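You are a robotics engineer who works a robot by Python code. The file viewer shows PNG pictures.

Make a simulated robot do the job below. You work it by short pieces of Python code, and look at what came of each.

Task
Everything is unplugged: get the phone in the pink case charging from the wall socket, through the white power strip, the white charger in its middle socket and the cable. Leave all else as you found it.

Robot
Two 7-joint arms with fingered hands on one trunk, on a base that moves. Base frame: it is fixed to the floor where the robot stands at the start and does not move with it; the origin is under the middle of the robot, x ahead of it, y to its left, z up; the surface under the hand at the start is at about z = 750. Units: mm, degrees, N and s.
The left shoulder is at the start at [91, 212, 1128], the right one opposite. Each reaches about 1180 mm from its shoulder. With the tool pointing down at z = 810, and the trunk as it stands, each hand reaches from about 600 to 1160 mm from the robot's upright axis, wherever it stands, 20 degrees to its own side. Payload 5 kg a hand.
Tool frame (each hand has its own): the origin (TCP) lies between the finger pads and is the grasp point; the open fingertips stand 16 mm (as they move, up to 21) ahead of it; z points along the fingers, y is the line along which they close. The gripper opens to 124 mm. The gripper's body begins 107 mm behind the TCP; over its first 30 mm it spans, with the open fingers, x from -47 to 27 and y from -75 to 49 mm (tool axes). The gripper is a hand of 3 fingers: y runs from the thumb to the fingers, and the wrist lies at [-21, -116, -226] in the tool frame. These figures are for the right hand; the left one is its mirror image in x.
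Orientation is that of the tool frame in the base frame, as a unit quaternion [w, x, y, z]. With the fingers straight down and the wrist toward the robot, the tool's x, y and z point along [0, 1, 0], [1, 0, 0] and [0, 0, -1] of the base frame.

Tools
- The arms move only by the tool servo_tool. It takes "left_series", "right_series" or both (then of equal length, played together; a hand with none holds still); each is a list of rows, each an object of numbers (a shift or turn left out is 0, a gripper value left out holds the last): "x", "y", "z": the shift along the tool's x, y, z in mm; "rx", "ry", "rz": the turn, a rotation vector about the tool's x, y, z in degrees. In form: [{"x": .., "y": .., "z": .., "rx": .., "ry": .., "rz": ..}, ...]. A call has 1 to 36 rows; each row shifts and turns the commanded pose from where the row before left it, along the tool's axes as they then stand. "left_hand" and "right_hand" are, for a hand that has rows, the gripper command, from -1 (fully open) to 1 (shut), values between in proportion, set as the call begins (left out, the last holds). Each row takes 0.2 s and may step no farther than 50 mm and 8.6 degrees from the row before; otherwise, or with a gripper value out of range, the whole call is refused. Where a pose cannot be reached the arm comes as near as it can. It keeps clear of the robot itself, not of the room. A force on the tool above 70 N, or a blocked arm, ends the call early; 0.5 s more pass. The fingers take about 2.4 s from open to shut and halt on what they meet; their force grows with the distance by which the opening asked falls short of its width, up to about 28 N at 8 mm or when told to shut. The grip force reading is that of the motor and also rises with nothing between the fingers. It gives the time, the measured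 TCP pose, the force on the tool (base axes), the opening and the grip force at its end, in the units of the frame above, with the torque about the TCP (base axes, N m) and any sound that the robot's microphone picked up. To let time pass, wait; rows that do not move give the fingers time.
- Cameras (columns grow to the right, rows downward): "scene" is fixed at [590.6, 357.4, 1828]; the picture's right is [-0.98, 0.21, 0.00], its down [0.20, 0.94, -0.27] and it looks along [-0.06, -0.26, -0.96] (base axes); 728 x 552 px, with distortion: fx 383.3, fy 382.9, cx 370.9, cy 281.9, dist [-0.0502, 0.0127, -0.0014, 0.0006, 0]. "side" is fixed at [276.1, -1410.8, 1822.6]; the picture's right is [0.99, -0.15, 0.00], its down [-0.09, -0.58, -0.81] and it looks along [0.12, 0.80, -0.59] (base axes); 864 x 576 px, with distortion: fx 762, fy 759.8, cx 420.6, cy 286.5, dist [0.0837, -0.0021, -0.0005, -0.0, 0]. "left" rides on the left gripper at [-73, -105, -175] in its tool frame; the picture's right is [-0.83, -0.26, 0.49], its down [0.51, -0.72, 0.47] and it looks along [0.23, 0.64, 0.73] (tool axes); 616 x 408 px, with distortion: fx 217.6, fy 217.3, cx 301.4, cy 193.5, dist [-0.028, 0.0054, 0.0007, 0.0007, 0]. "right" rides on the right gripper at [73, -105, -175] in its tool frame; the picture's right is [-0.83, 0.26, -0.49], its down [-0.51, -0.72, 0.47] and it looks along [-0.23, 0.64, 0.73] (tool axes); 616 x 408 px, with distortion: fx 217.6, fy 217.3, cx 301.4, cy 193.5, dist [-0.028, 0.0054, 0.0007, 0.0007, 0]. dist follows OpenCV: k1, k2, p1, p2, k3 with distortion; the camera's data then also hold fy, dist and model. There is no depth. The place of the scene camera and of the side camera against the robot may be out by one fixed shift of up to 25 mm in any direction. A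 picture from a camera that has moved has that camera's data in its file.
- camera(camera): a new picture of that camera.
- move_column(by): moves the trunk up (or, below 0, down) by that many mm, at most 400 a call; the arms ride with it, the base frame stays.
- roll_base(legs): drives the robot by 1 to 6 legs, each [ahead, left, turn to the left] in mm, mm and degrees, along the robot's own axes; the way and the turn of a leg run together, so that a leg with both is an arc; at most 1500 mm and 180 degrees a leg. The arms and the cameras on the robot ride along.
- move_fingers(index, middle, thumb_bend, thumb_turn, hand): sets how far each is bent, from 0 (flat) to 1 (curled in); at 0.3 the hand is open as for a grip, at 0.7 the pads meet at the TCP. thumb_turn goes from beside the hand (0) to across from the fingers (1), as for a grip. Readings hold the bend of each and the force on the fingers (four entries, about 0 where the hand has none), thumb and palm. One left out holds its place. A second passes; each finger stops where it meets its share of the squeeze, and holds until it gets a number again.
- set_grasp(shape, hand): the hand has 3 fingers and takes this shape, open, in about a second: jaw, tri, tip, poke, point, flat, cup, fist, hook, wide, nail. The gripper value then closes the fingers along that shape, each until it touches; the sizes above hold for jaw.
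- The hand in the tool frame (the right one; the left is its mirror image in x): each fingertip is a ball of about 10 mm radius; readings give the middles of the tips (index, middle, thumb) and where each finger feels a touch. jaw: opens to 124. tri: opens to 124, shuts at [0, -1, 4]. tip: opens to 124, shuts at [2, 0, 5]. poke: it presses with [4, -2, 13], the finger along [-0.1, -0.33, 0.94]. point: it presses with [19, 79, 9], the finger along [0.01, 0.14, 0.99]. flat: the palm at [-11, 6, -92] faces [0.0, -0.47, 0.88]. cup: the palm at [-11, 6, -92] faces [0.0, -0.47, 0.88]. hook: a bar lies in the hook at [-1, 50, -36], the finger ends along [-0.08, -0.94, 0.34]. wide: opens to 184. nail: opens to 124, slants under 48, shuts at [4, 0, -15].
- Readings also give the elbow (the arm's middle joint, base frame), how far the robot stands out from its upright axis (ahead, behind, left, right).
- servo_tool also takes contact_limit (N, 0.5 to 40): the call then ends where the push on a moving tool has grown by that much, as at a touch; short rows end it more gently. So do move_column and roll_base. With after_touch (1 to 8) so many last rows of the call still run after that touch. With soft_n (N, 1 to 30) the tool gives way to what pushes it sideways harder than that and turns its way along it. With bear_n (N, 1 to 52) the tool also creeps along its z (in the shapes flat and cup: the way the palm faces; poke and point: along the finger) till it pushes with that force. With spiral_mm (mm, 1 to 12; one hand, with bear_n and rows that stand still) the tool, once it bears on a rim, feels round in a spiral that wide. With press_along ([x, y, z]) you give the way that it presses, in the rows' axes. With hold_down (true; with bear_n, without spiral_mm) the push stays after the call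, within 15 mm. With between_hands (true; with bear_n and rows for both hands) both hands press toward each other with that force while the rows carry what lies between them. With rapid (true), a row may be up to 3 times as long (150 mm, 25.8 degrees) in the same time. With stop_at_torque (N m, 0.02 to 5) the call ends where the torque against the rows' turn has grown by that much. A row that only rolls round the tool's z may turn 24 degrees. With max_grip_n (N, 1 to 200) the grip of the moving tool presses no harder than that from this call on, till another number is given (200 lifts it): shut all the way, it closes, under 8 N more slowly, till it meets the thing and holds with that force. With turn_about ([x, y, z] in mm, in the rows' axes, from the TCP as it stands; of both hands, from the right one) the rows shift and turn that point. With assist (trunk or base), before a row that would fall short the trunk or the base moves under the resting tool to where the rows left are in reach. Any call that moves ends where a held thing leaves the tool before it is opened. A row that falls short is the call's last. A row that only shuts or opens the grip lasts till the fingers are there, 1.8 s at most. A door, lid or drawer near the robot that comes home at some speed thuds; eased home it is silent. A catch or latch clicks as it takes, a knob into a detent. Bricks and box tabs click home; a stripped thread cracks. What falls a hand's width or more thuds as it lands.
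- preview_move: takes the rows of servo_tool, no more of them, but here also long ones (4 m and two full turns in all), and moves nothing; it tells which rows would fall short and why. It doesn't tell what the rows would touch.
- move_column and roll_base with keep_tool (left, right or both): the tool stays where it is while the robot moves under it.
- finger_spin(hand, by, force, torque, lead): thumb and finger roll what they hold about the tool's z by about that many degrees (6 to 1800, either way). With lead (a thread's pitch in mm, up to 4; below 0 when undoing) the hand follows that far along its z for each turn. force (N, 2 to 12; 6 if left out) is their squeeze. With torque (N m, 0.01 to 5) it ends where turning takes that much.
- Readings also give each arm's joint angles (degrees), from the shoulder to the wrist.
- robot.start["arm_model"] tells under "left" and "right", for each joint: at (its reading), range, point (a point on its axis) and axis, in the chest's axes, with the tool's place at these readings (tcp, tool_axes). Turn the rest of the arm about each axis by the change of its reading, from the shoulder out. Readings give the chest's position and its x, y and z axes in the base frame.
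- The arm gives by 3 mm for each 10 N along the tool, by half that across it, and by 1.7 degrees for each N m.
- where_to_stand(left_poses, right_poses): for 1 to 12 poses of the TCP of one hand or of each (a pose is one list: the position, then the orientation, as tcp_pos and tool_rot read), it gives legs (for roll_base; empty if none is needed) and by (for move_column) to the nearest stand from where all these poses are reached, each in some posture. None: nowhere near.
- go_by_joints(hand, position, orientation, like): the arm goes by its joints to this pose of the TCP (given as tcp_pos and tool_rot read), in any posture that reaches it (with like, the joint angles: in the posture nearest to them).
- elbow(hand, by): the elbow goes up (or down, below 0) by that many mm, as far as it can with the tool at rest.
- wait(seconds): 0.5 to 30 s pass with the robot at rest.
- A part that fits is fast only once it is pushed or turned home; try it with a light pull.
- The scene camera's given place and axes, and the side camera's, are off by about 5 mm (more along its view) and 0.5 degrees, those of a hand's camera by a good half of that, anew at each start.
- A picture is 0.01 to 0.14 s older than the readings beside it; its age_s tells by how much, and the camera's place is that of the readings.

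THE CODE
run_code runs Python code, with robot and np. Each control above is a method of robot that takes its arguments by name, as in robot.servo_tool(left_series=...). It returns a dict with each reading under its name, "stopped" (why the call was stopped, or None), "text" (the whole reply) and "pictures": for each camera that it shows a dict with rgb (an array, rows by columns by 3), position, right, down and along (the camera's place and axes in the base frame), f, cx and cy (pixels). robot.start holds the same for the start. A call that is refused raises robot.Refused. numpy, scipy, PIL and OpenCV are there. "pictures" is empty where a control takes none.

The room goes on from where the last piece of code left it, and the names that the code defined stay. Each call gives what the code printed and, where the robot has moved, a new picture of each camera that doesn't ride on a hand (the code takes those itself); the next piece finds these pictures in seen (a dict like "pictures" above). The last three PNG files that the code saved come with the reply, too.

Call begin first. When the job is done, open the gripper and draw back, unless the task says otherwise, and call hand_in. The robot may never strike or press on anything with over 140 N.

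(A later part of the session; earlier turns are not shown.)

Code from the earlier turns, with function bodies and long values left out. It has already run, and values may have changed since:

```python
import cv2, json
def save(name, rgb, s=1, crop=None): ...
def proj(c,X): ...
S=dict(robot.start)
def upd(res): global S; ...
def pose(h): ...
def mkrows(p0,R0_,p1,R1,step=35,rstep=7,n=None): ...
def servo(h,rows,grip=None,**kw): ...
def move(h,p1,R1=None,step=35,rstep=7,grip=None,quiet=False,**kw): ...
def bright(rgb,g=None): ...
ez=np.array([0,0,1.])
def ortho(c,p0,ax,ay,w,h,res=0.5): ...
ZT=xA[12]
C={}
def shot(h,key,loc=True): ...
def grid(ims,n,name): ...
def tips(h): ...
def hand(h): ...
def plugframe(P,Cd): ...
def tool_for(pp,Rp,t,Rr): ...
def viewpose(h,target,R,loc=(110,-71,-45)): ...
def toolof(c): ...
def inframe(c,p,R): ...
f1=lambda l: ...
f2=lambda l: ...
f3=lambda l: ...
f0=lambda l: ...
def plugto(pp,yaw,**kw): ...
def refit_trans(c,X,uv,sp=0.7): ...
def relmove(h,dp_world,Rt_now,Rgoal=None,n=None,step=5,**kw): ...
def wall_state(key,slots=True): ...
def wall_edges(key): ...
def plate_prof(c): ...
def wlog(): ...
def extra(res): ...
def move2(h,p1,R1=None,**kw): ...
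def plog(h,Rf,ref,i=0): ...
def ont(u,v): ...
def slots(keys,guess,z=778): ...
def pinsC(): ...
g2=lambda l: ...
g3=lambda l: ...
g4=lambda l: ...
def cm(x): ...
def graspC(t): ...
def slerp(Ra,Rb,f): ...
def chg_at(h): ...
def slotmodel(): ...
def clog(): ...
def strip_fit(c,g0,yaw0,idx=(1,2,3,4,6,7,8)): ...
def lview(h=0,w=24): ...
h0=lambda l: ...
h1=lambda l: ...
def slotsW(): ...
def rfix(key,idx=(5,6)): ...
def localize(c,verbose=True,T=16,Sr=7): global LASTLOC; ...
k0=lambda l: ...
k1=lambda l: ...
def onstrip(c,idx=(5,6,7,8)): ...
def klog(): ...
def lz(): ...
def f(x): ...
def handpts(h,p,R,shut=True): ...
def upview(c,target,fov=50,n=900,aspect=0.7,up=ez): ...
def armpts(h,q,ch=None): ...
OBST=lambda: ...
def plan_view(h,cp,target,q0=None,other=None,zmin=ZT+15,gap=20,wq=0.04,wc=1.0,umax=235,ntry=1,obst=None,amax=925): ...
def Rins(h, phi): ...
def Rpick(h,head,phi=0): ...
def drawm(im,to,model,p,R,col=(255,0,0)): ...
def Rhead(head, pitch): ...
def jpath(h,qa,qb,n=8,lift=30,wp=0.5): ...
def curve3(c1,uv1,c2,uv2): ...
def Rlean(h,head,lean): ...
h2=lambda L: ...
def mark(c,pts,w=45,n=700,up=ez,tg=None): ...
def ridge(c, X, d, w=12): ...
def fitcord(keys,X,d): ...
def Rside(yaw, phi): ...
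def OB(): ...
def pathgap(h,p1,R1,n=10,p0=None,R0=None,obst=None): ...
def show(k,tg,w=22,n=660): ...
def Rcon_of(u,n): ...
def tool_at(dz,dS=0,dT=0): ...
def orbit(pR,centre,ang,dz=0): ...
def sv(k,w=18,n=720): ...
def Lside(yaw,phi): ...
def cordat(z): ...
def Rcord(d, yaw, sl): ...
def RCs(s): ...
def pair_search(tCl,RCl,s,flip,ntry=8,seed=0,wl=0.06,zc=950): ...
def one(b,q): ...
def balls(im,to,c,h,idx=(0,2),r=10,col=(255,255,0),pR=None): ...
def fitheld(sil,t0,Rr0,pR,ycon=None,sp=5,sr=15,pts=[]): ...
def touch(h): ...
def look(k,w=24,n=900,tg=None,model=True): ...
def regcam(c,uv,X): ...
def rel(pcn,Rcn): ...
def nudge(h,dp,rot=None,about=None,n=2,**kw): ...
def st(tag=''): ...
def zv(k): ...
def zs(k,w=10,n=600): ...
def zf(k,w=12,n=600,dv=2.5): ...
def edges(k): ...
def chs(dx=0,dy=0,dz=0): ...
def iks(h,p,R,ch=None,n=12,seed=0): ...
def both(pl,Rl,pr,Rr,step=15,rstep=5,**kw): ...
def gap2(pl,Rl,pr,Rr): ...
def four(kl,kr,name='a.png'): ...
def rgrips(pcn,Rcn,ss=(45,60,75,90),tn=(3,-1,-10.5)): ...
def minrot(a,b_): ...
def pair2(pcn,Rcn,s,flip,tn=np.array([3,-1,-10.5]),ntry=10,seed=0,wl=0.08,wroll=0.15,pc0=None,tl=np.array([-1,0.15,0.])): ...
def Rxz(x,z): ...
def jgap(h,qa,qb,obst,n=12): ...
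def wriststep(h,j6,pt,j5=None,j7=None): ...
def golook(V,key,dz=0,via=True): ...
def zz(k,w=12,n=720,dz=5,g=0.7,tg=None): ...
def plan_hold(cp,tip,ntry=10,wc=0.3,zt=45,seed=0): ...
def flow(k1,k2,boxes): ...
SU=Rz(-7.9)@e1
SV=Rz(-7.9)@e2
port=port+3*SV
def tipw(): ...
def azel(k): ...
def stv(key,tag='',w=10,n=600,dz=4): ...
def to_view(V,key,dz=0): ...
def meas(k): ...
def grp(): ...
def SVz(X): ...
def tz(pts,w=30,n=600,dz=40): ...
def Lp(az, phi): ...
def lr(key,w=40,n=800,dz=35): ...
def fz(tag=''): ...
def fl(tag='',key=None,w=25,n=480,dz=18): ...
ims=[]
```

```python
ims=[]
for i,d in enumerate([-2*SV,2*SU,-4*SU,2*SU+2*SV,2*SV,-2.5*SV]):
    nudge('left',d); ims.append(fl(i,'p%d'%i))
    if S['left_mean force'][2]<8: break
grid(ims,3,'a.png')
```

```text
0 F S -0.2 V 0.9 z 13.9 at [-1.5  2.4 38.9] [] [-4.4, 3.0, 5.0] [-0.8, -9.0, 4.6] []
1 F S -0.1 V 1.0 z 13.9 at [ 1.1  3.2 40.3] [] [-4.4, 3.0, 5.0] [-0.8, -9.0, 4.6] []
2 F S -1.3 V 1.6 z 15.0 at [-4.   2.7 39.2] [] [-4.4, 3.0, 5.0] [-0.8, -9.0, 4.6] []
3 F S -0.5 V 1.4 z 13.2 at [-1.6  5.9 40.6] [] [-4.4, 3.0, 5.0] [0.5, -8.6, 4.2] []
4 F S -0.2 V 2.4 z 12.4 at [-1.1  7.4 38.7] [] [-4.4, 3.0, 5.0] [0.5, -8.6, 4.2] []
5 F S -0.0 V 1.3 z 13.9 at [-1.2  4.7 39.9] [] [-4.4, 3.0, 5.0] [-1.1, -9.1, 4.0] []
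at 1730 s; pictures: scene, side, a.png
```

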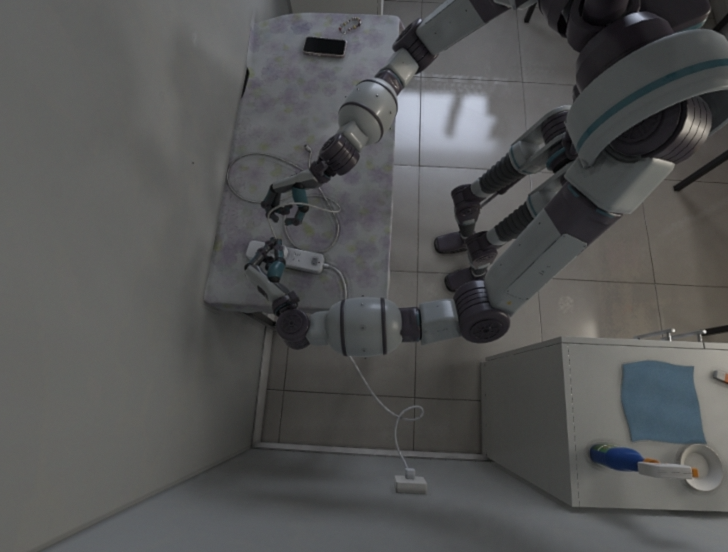

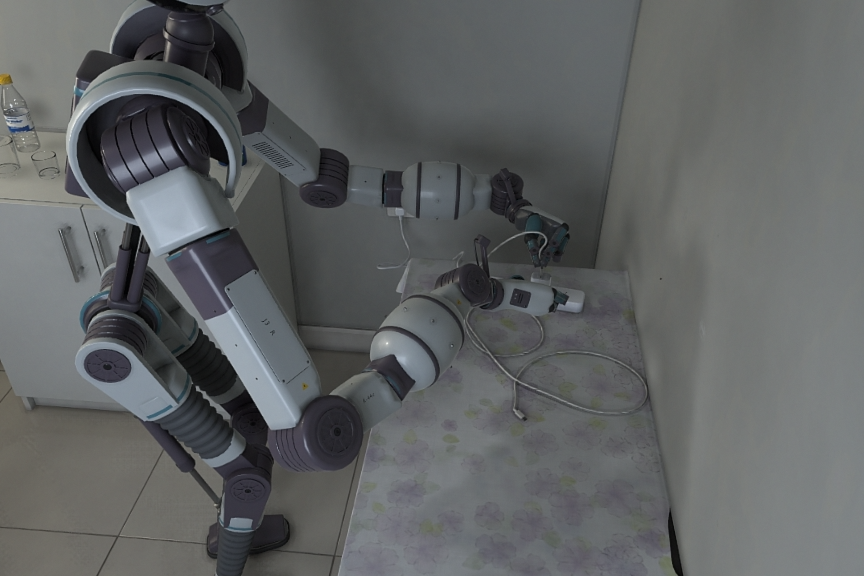

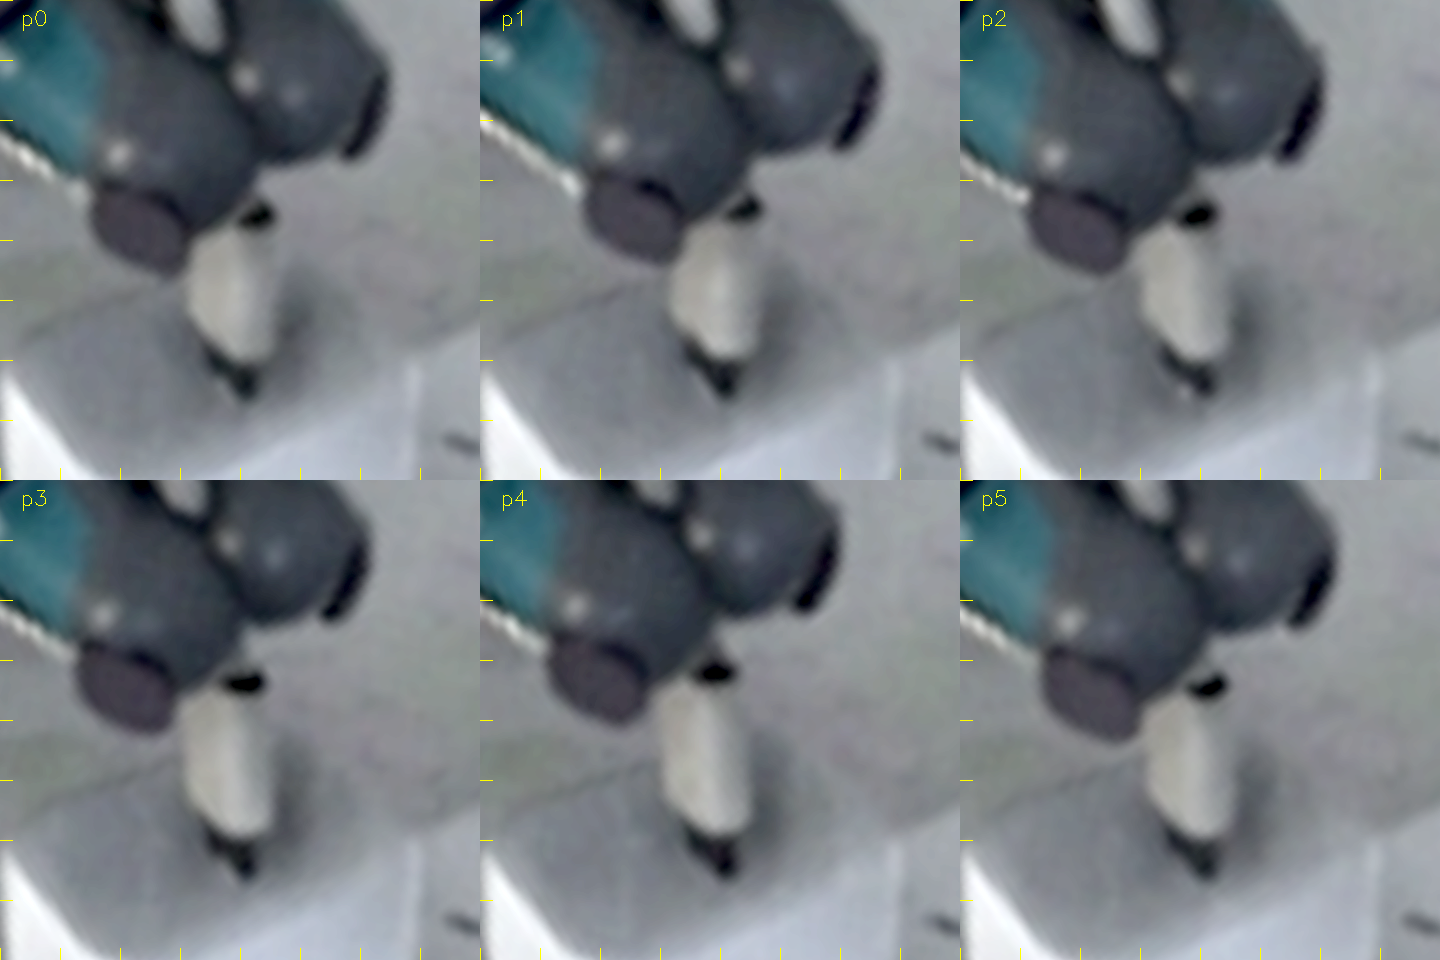

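```python
nudge('left',5.0*ez,n=3); fl('ease')
shot('left','q0l',loc=False); shot('right','q0r',loc=False)
save('a.png',bright(C['q0l']['rgb']),2); save('b.png',bright(C['q0r']['rgb']),2)
```

```text
ease F S -0.2 V 0.5 z 7.6 at [-1.6  3.6 40.5] [] [-4.4, 3.0, 5.0] [0.5, -9.5, 3.7] []
at 1732 s; pictures: scene, side, a.png, b.png
```

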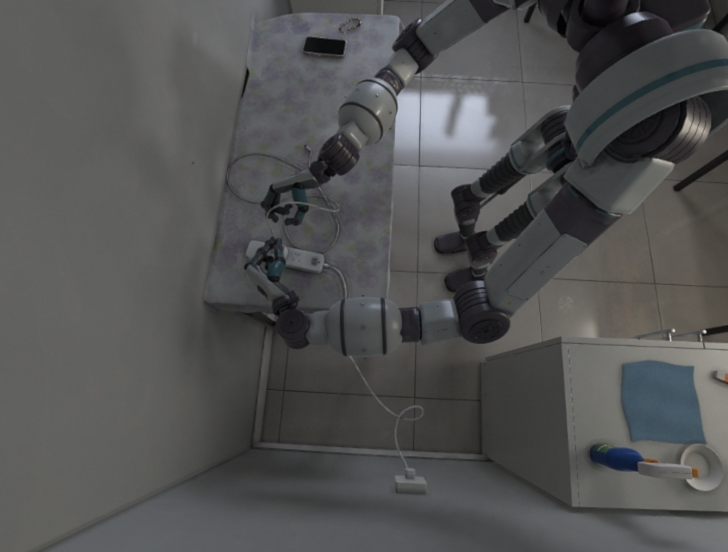

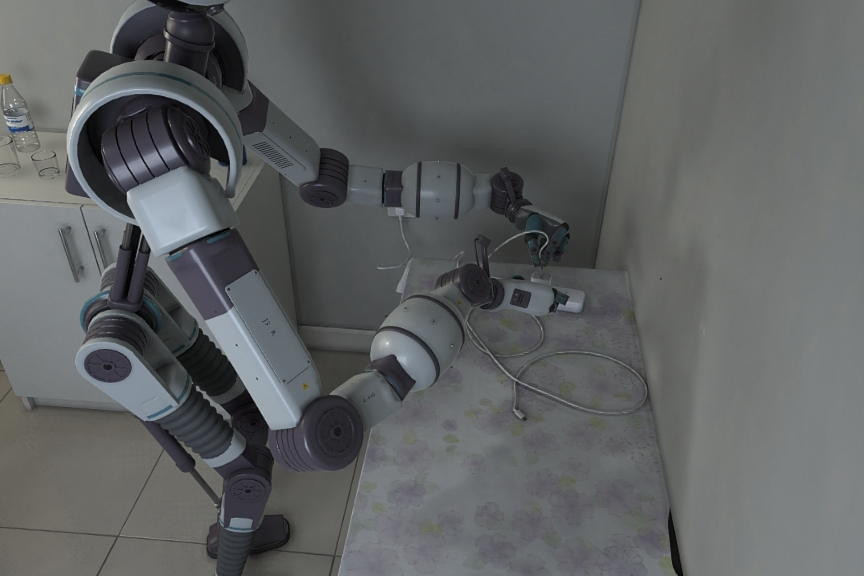

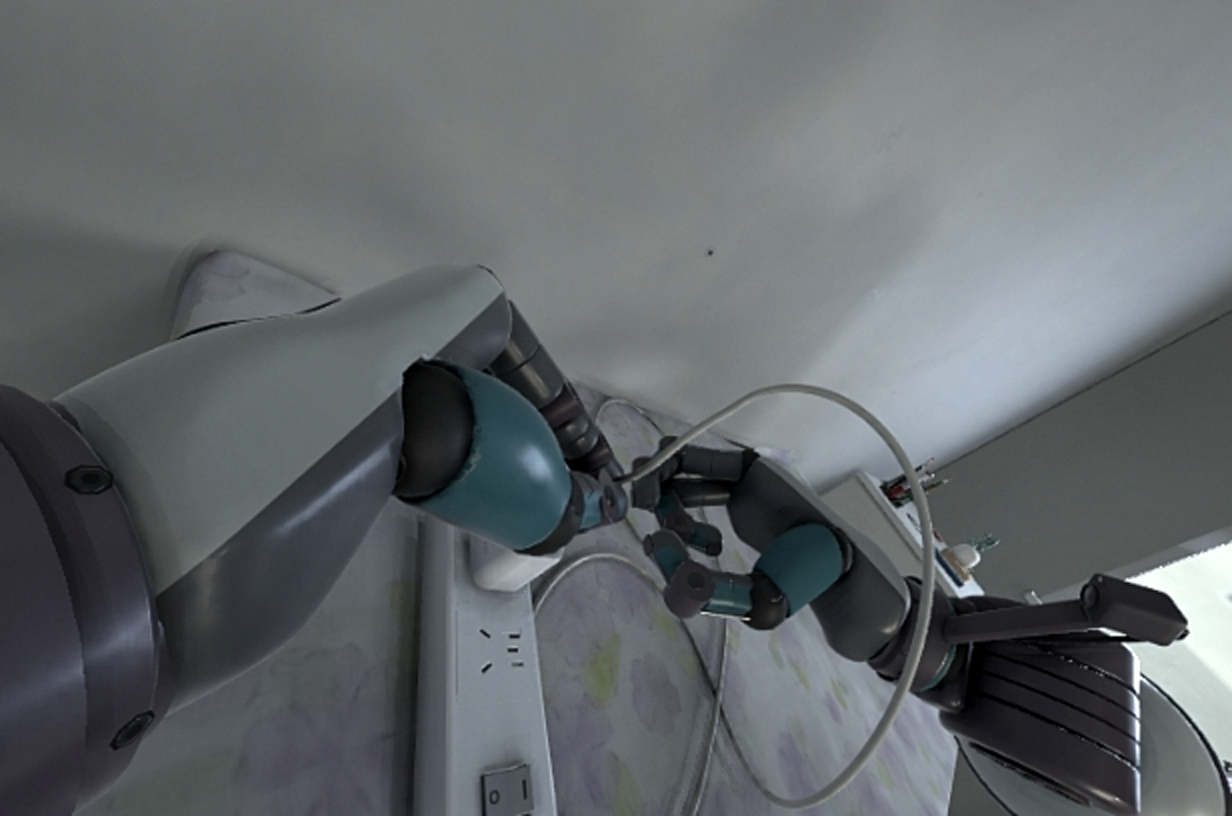

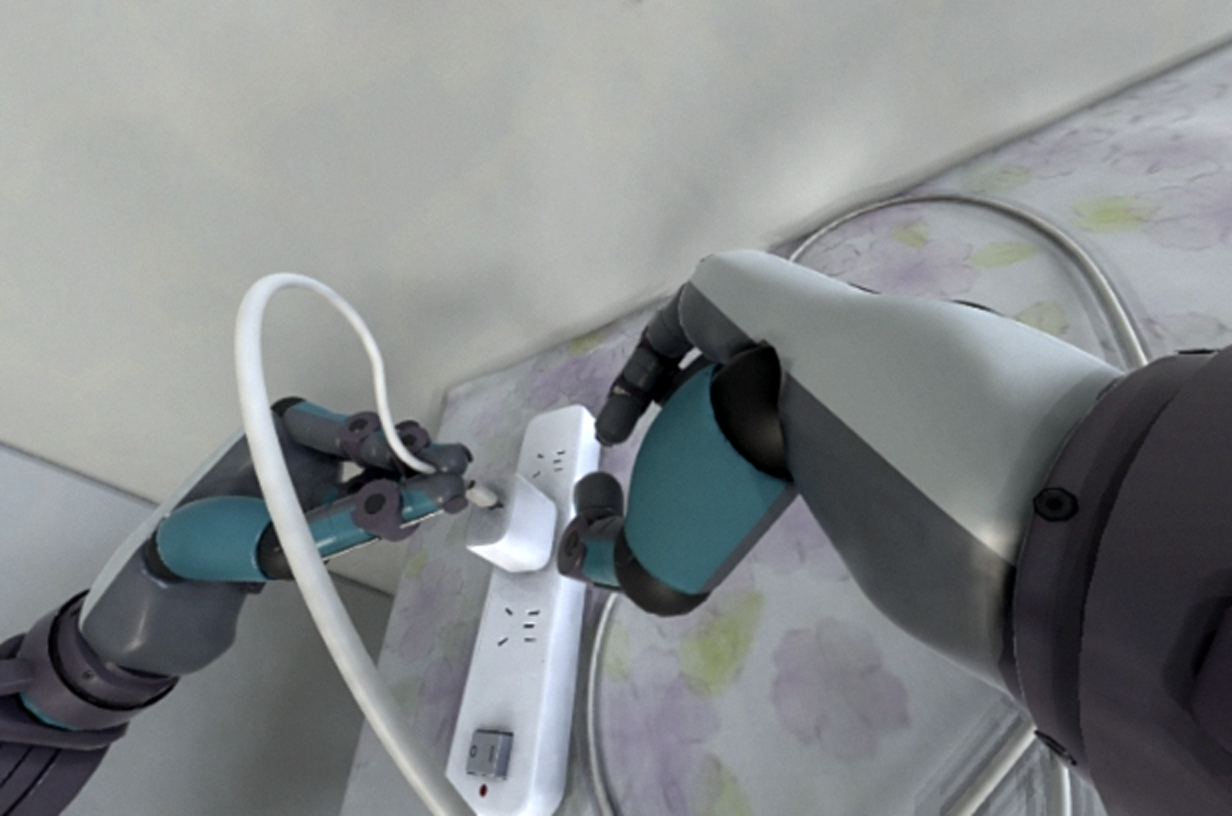

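```python
uvL=np.array([(625,480),(690,435),(740,402),(790,388),(850,403),(895,445),(922,505),(928,580),(918,650),(890,715),(850,772),(800,803),(770,797),(738,750),(722,710)])/2
uvR=np.array([(432,468),(405,455),(385,420),(376,355),(345,308),(305,283),(275,280),(250,320),(255,410),(280,500),(320,600),(380,710),(450,815)])/2
A=curve3(C['q0r'],uvR,C['q0l'],uvL)
print([SVz(x) for x in A])
sc=seen['scene']; print([k for k in C if 'sc' in k.lower()][:10])
uvS=np.array([(270,238),(269,222),(274,209),(290,204),(310,206),(330,210),(339,210),(337,203),(325,192),(310,172)])
save('a.png',bright(seen['scene']['rgb']),5,crop=(220,140,380,290))
```

```text
[657.7  12.8 951.4] miss 0.0 193
[738.6 107.8 887.3] miss 0.1 7
[741.2 100.4 906.1] miss 0.0 23
[747.4  82.8 929.3] miss 0.4 50
[683.8  23.1 967.6] miss 0.0 166
[734.1  67.3 964.1] miss 0.1 99
[701.3  43.7 973.9] miss 0.0 145
[693.3  48.1 972. ] miss 0.0 153
[673.4  43.  964.4] miss 0.1 176
[720.7 148.3 907.7] miss 0.2 5
[647.3  37.5 945.3] miss 0.1 207
[634.6  34.2 932.9] miss 0.2 224
[624.8  83.1 860.8] miss 0.2 365
[array([ -75.6, -109.2,  129.4]), array([-8.5, -3.9, 65.3]), array([ -4.9, -10.8,  84.1]), array([  3.7, -27.4, 107.3]), array([-51.1, -95.4, 145.6]), array([ -7.4, -44.6, 142.1]), array([-36.6, -72.5, 151.9]), array([-45.2, -69.3, 150. ]), array([-64.1, -77. , 142.5]), array([-31.8,  33.7,  85.7]), array([-89.3, -86.1, 123.3]), array([-101.4,  -91.1,  110.9]), array([-117.8,  -44. ,   38.9])]
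[]
at 1732 s; pictures: a.png
```

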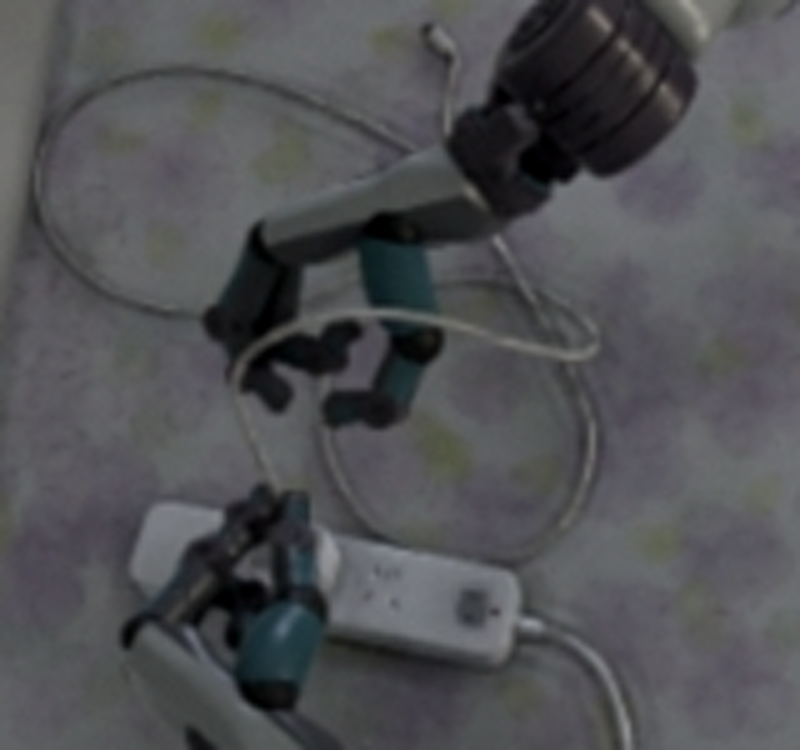

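```python
def PS(s,v,z): return port+s*SU+v*SV+z*ez
arch=np.array([PS(*a) for a in [(0,0,55),(-5,-8,80),(0,-30,115),(-7,-50,142),(-37,-72,152),(-65,-80,142),(-95,-88,117),(-115,-95,90),(-130,-100,60),(-145,-105,35),(-155,-110,10),(-150,-130,-20),(-135,-150,-40),(-100,-165,-60)]])
o_=OBST(); OB2=(np.vstack([o_[0],arch]),np.r_[o_[1],np.full(len(arch),6)])
print(SVz(o_[0][0]))
RV={}
for nm,cp in {'A':(0,-100,33),'B':(60,-80,30),'C':(-60,-75,28),'D':(85,-50,28)}.items():
    RV[nm]=plan_view('right',PS(*cp),port+8*ez,ntry=8,obst=OB2,gap=18,zmin=ZT+22); print('   ',SVz(RV[nm][0]))
```

```text
[  0.   4. -15.]
right cost 6 camerr [-0.  0.  0.] tcp [894. 139. 793.] q [ 70.  22. -73.  64. -39.   4.  86.] gap 20 zmin 771 el [ 518. -391. 1033.] uv [166. 116.]
    [141.2  48.3 -28.6]
right cost 12 camerr [-0. -0.  0.] tcp [637. 163. 882.] q [ 49.   7. -27.  69. 100. -92. 134.] gap 18 zmin 812 el [ 395. -315.  913.] uv [207. 170.]
    [-116.5   37.2   59.8]
right cost 2 camerr [-0. -0.  0.] tcp [883.  24. 793.] q [ 56.  24. -65.  82. -44. -51. 103.] gap 43 zmin 771 el [ 444. -434.  961.] uv [ 97. 144.]
    [146.1 -66.7 -28.6]
right cost 16 camerr [-0. -0.  0.] tcp [629. 132. 872.] q [  61.   10.  -44.   55.  112. -103.  119.] gap 18 zmin 801 el [ 472. -316.  975.] uv [229. 176.]
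    [-120.5    5.4   50.3]
at 1732 s; pictures: none, as the robot has not moved
```

```python
pr,Rr=pose('right'); pC,RC_,qC=RV['C']
wa=pr-55*SV+10*ez; wb=pC-85*SV+10*ez
g=[pathgap('right',wa,Rr,obst=OB2),pathgap('right',wb,RC_,p0=wa,R0=Rr,obst=OB2),pathgap('right',pC,RC_,p0=wb,R0=RC_,obst=OB2)]
rows=mkrows(pr,Rr,wa,Rr,25,7)+mkrows(wa,Rr,wb,RC_,25,6)+mkrows(wb,RC_,pC,RC_,18,7)
print(len(rows),robot.preview_move(right_series=rows)['text'])
if min(g[1:])>12:
    servo('right',rows,1.0,max_grip_n=5); move('right',pC,RC_); fl('C'); shot('right','q1',loc=False); azel('q1')
    save('a.png',zz('q1',w=25,n=900,dz=18)[0]); save('b.png',zz('q1',w=9,n=720,dz=3)[0])
```

```text
path gap 17 zmin 806 amax 785 rot 0
path gap 46 zmin 781 amax 896 rot 66
path gap 43 zmin 771 amax 907 rot 0
20 every row is in reach
right fingertips at the last pose, as now bent (base frame): [[867.0, -188.0, 816.0], [819.0, -206.0, 828.0], [837.0, -185.0, 791.0]]
right t 1737.1 p [ 862.2 -190.9  794.2] y [ 0.7  -0.12  0.7 ] z [ 0.71  0.06 -0.7 ] F [-0.2, 0.5, 0.5] w 0.0 g 5.7 J [53.6, 23.6, -61.8, 82.2, -44.6, -49.7, 100.0] el [317.8, -525.0, 950.6] stop None
   err [-0.55 -0.9   0.83] 0.37
C F S 0.2 V 0.8 z 8.2 at [-1.6  3.6 40.4] [] [-4.4, 3.0, 5.0] [0.5, -9.5, 3.7] []
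q1 d 100 az 141.5 el 16.7
at 1738 s; pictures: scene, side, a.png, b.png
```

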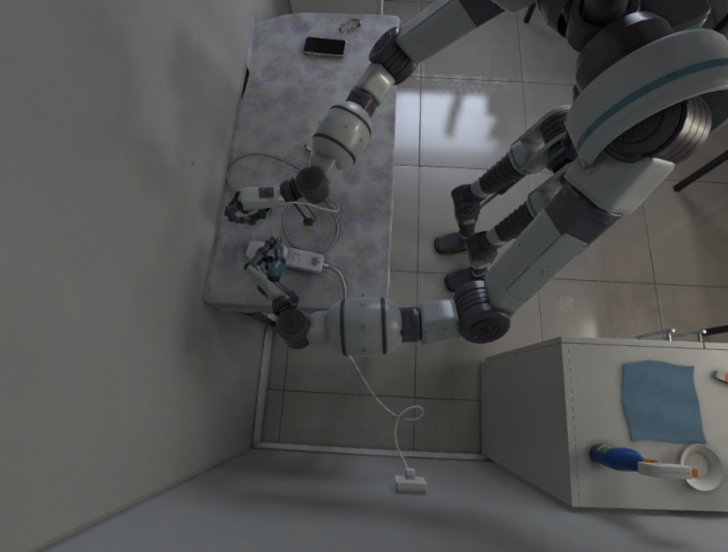

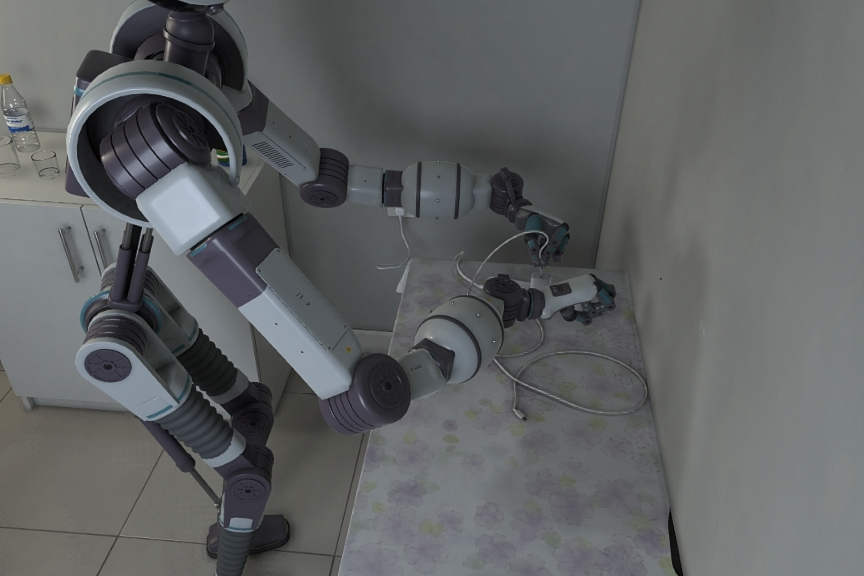

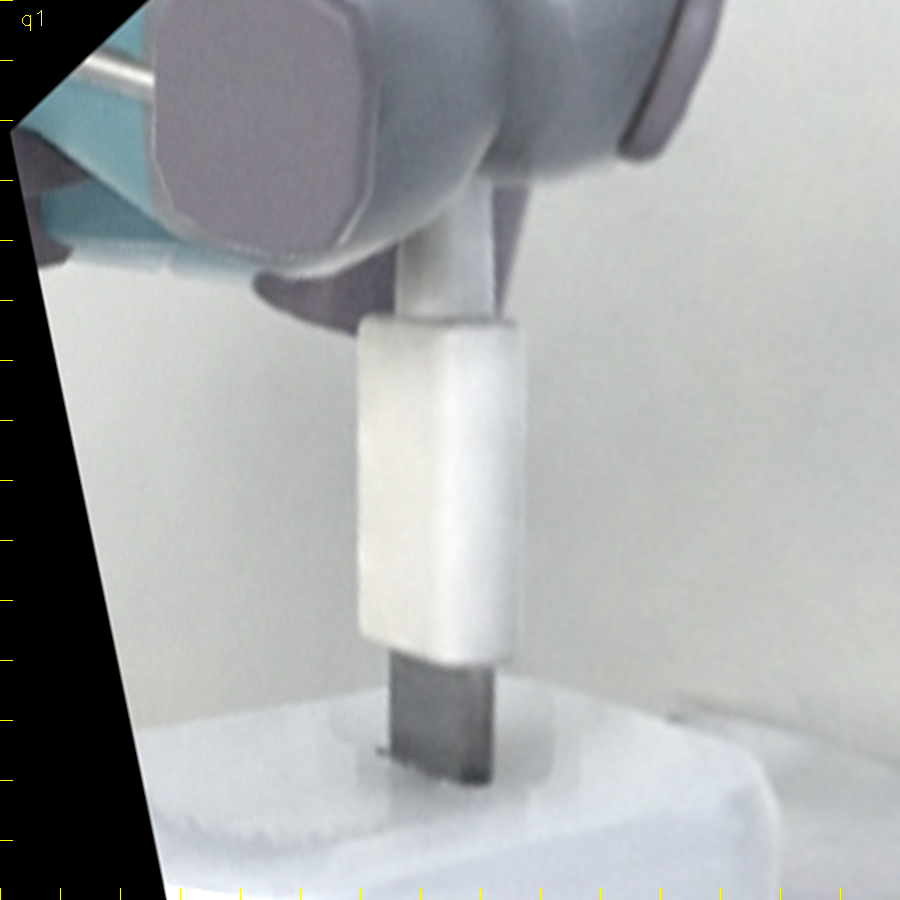

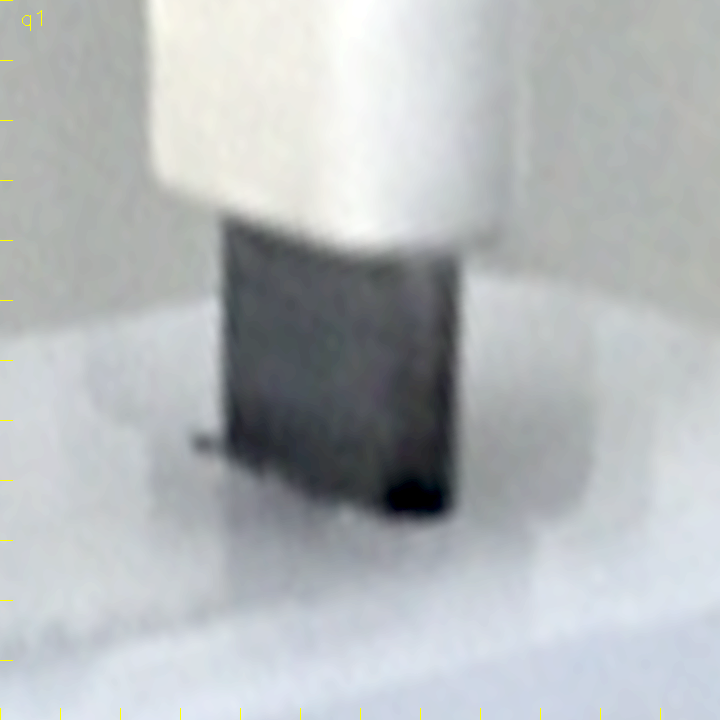

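```python
ims=[]
for i in range(6):
    nudge('left',(1.5 if S['left_mean force'][2]>3 else 0.8)*ez); ims.append(fl(i,'r%d'%i,w=10,n=480,dz=5))
    if S['left_mean force'][2]<1.0: break
grid(ims,3,'a.png')
```

```text
0 F S 0.0 V 0.8 z 6.4 at [-1.6  3.4 40.9] [] [-4.4, 3.0, 5.0] [0.5, -9.5, 3.7] []
1 F S -0.2 V 0.3 z 4.4 at [-0.6  3.4 41.7] [] [-4.4, 3.0, 5.0] [0.5, -9.5, 3.7] []
2 F S -0.6 V 0.0 z 1.5 at [-1.3  2.4 43.3] [] [-3.6, 4.2, 5.1] [0.5, -9.5, 3.7] []
3 F S -0.3 V -0.2 z 0.9 at [-2.1  2.3 44.6] [] [-3.6, 4.2, 5.1] [0.5, -9.5, 3.7] []
at 1745 s; pictures: scene, side, a.png
```

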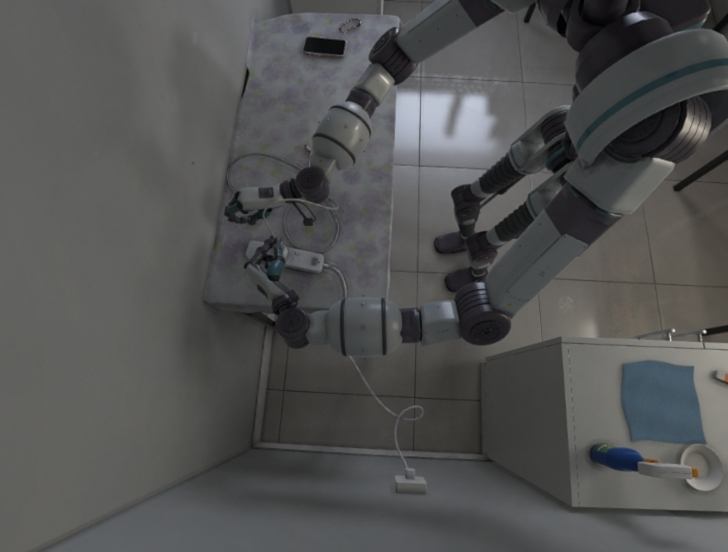

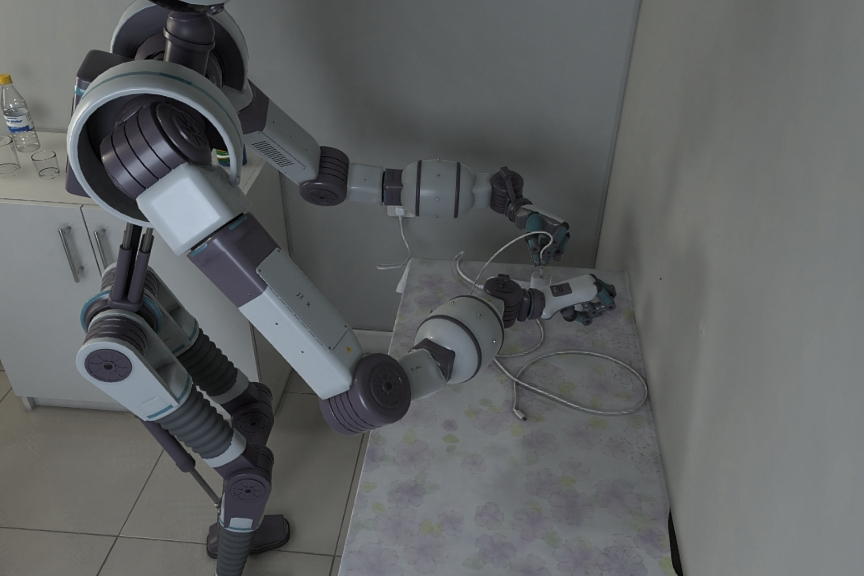

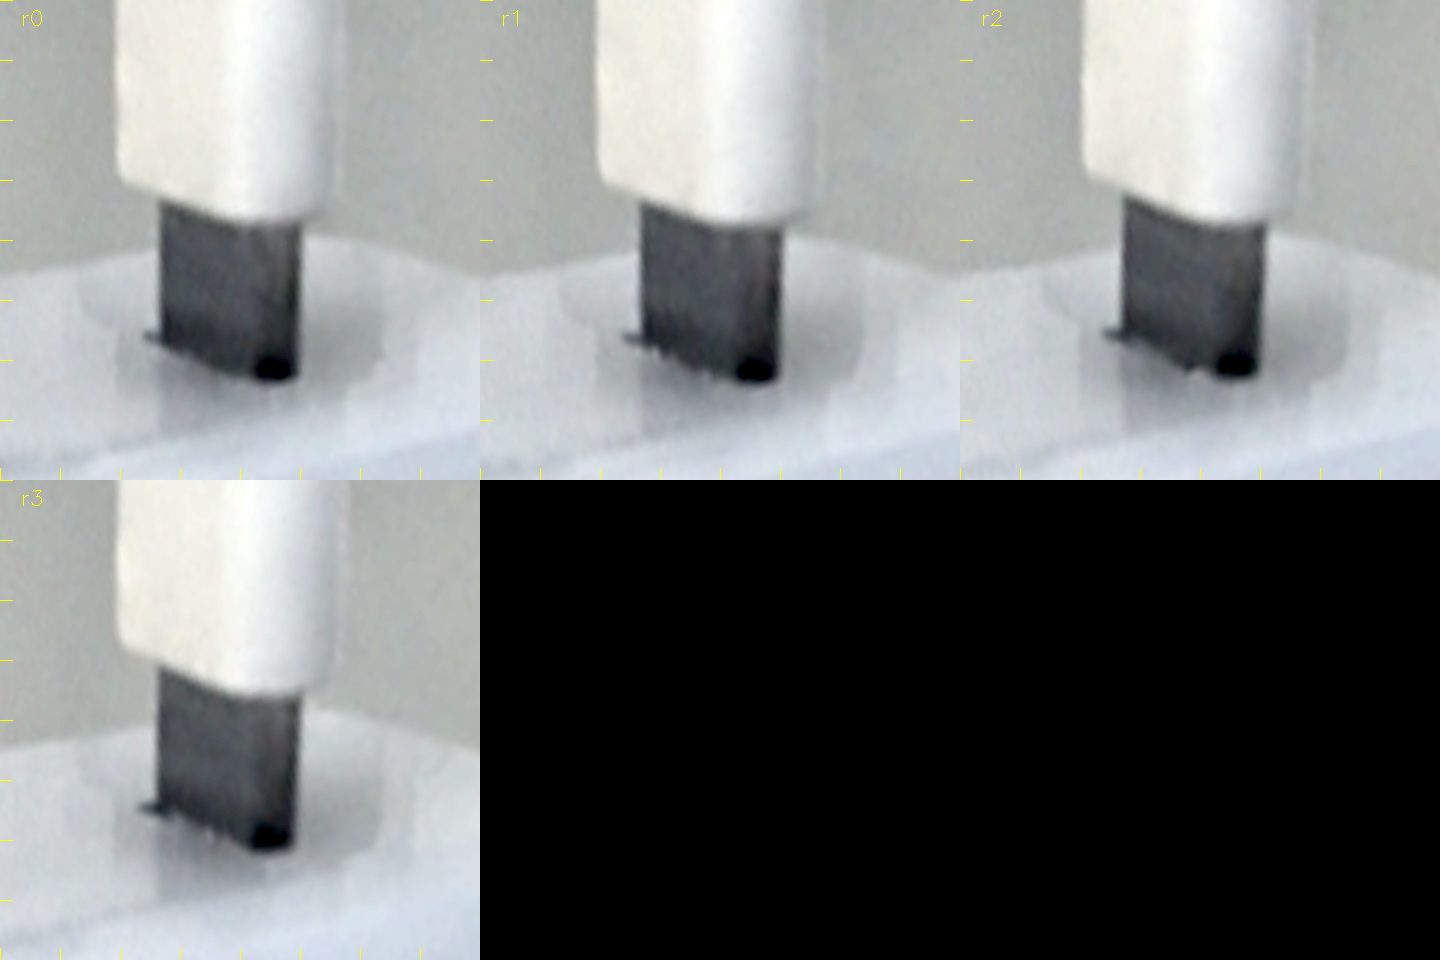

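```python
ims=[]
for i in range(6):
    nudge('left',1.2*SV+(0.3*ez if S['left_mean force'][2]>0.9 else 0)); ims.append(fl(i,'s%d'%i,w=10,n=480,dz=5))
grid(ims,3,'a.png')
```

```text
0 F S -0.2 V -0.1 z 1.0 at [-0.9  3.8 42.6] [] [-4.4, 4.9, 5.3] [0.5, -9.5, 3.7] []
1 F S -0.1 V -0.1 z 0.4 at [-2.7  4.2 43.8] [] [-4.4, 4.9, 5.3] [0.5, -9.5, 3.7] []
2 F S -0.2 V -0.1 z 0.1 at [-1.1  6.9 42.6] [] [-4.4, 4.9, 5.3] [0.5, -9.5, 3.7] []
3 F S -0.1 V 0.0 z 0.1 at [-1.5  6.2 41.9] [] [-4.4, 4.9, 5.3] [0.5, -9.5, 3.7] []
4 F S 0.1 V 0.1 z -0.1 at [-1.4  9.2 42.9] [] [-4.4, 4.9, 5.3] [0.5, -9.5, 3.7] []
5 F S 0.0 V -0.2 z 0.1 at [-0.3 10.9 43.7] [] [-4.4, 4.9, 5.3] [0.5, -9.5, 3.7] []
at 1755 s; pictures: scene, side, a.png
```

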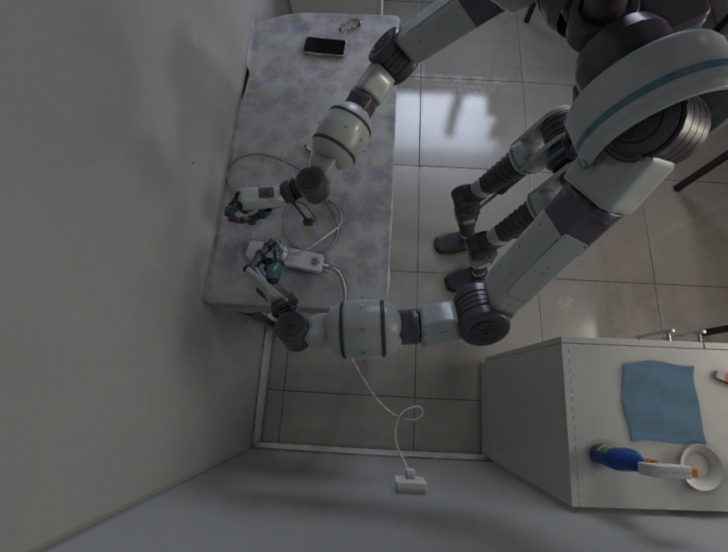

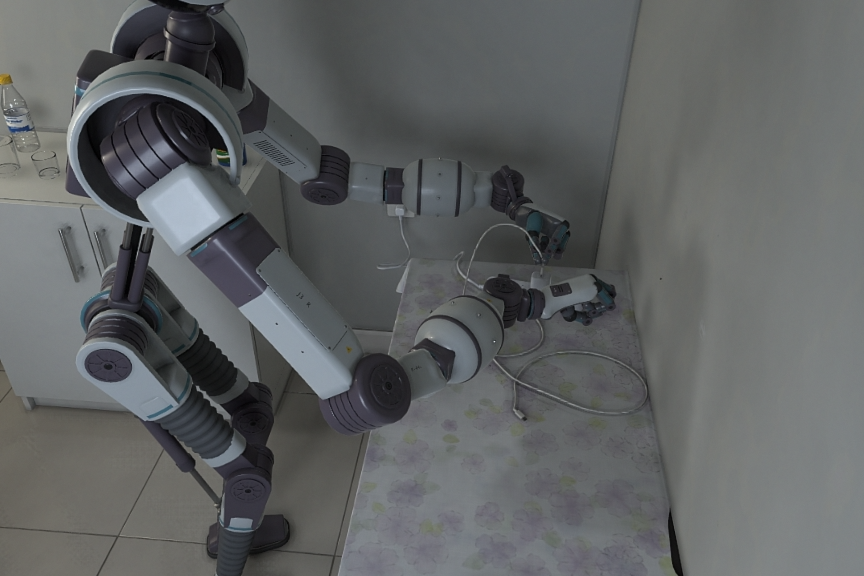

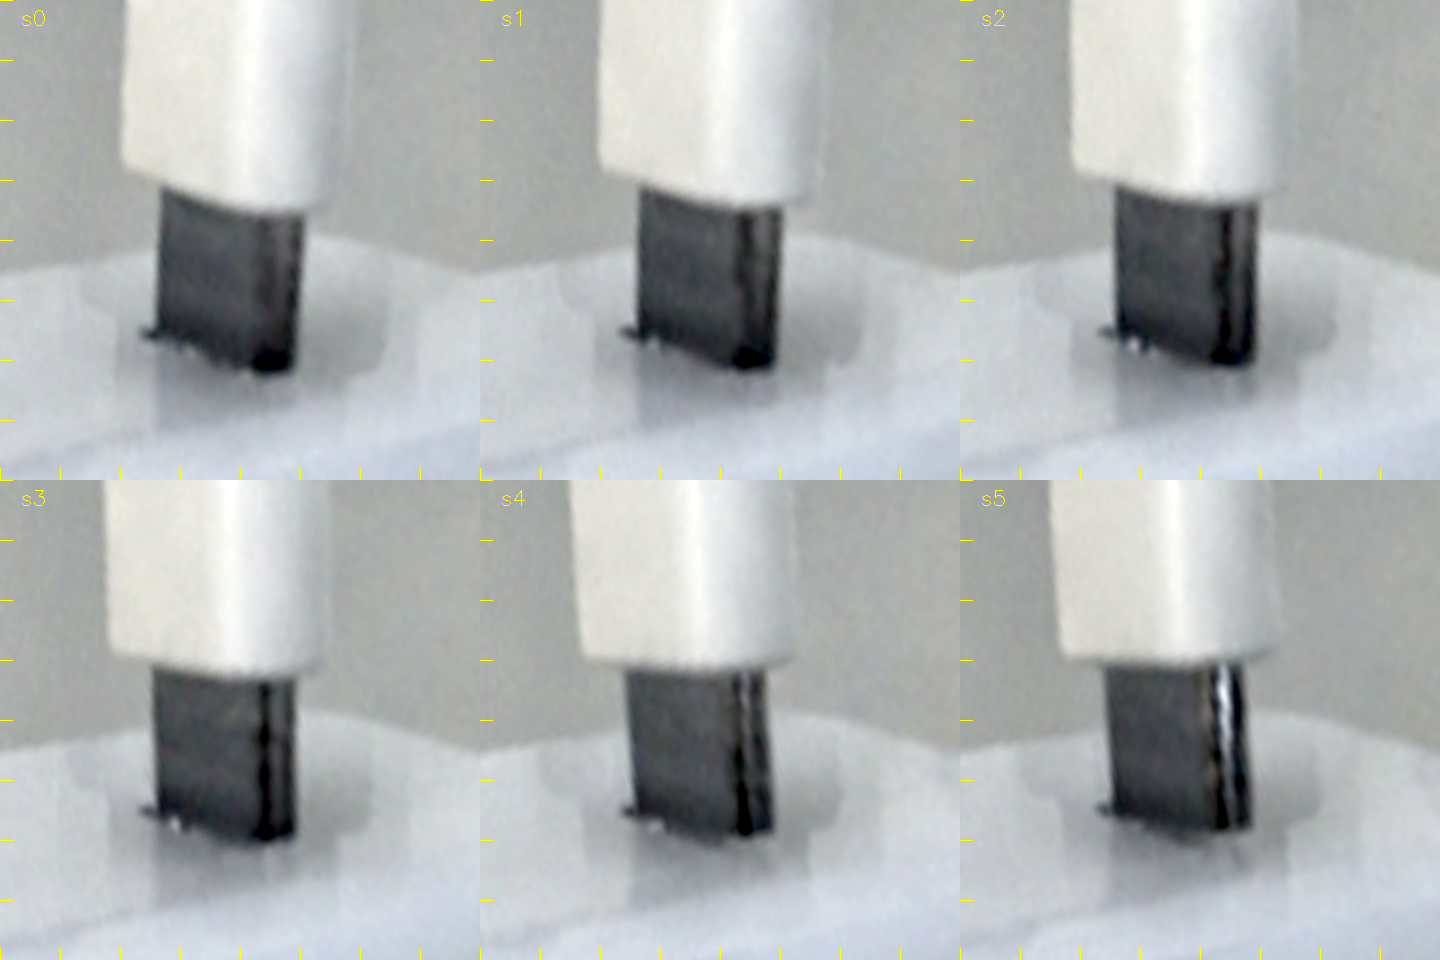

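```python
L=[]
for k,c in C.items():
    try:
        d=c['position']-port; D=np.linalg.norm(d); el=np.degrees(np.arcsin(d[2]/D)); uv=proj(c,port).ravel()
        if D<175 and el>24 and 20<uv[0]<600 and 20<uv[1]<395 and (port-c['position'])@c['along']>0: L.append((k,round(D),round(np.degrees(np.arctan2(-d@SU,d@SV))),round(el)))
    except Exception as e: pass
print(L)
```

```text
[('G17', 170, 17, 36), ('Q3', 154, 127, 39), ('r4', 125, 79, 25), ('r7', 132, 48, 24), ('r8', 132, 48, 24), ('t4', 73, 64, 53), ('y1', 154, 51, 48), ('y3', 144, 51, 46), ('y4', 104, 91, 39), ('y6', 106, 91, 41), ('z2', 127, 52, 36), ('z5', 123, 52, 34), ('z6', 147, 47, 36), ('z7', 137, 47, 29), ('a0', 136, 47, 29), ('a1', 136, 47, 29), ('a2', 137, 47, 29), ('a4', 121, 49, 32), ('a5', 121, 49, 32), ('b4', 113, 53, 28), ('c0', 113, 53, 28), ('c1', 112, 53, 28), ('c2', 112, 53, 28), ('c3', 112, 53, 28), ('c4', 112, 53, 28), ('c5', 112, 53, 28), ('d5', 111, 52, 25), ('j3', 111, 53, 29), ('k5', 112, 51, 28)]
at 1755 s; pictures: none, as the robot has not moved
```

```python
ks=['G17','Q3','t4','y1','y3','y4','y6','z2','z5','z6','r4','r7']
ims=[]
for k in ks:
    im=bright(ortho(C[k],port,SU,-SV,56,56,0.125)[0]); cv2.putText(im,k,(10,25),0,0.7,(255,0,0),2); ims.append(im)
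grid(ims,4,'a.png')
```

```text
at 1755 s; pictures: a.png
```

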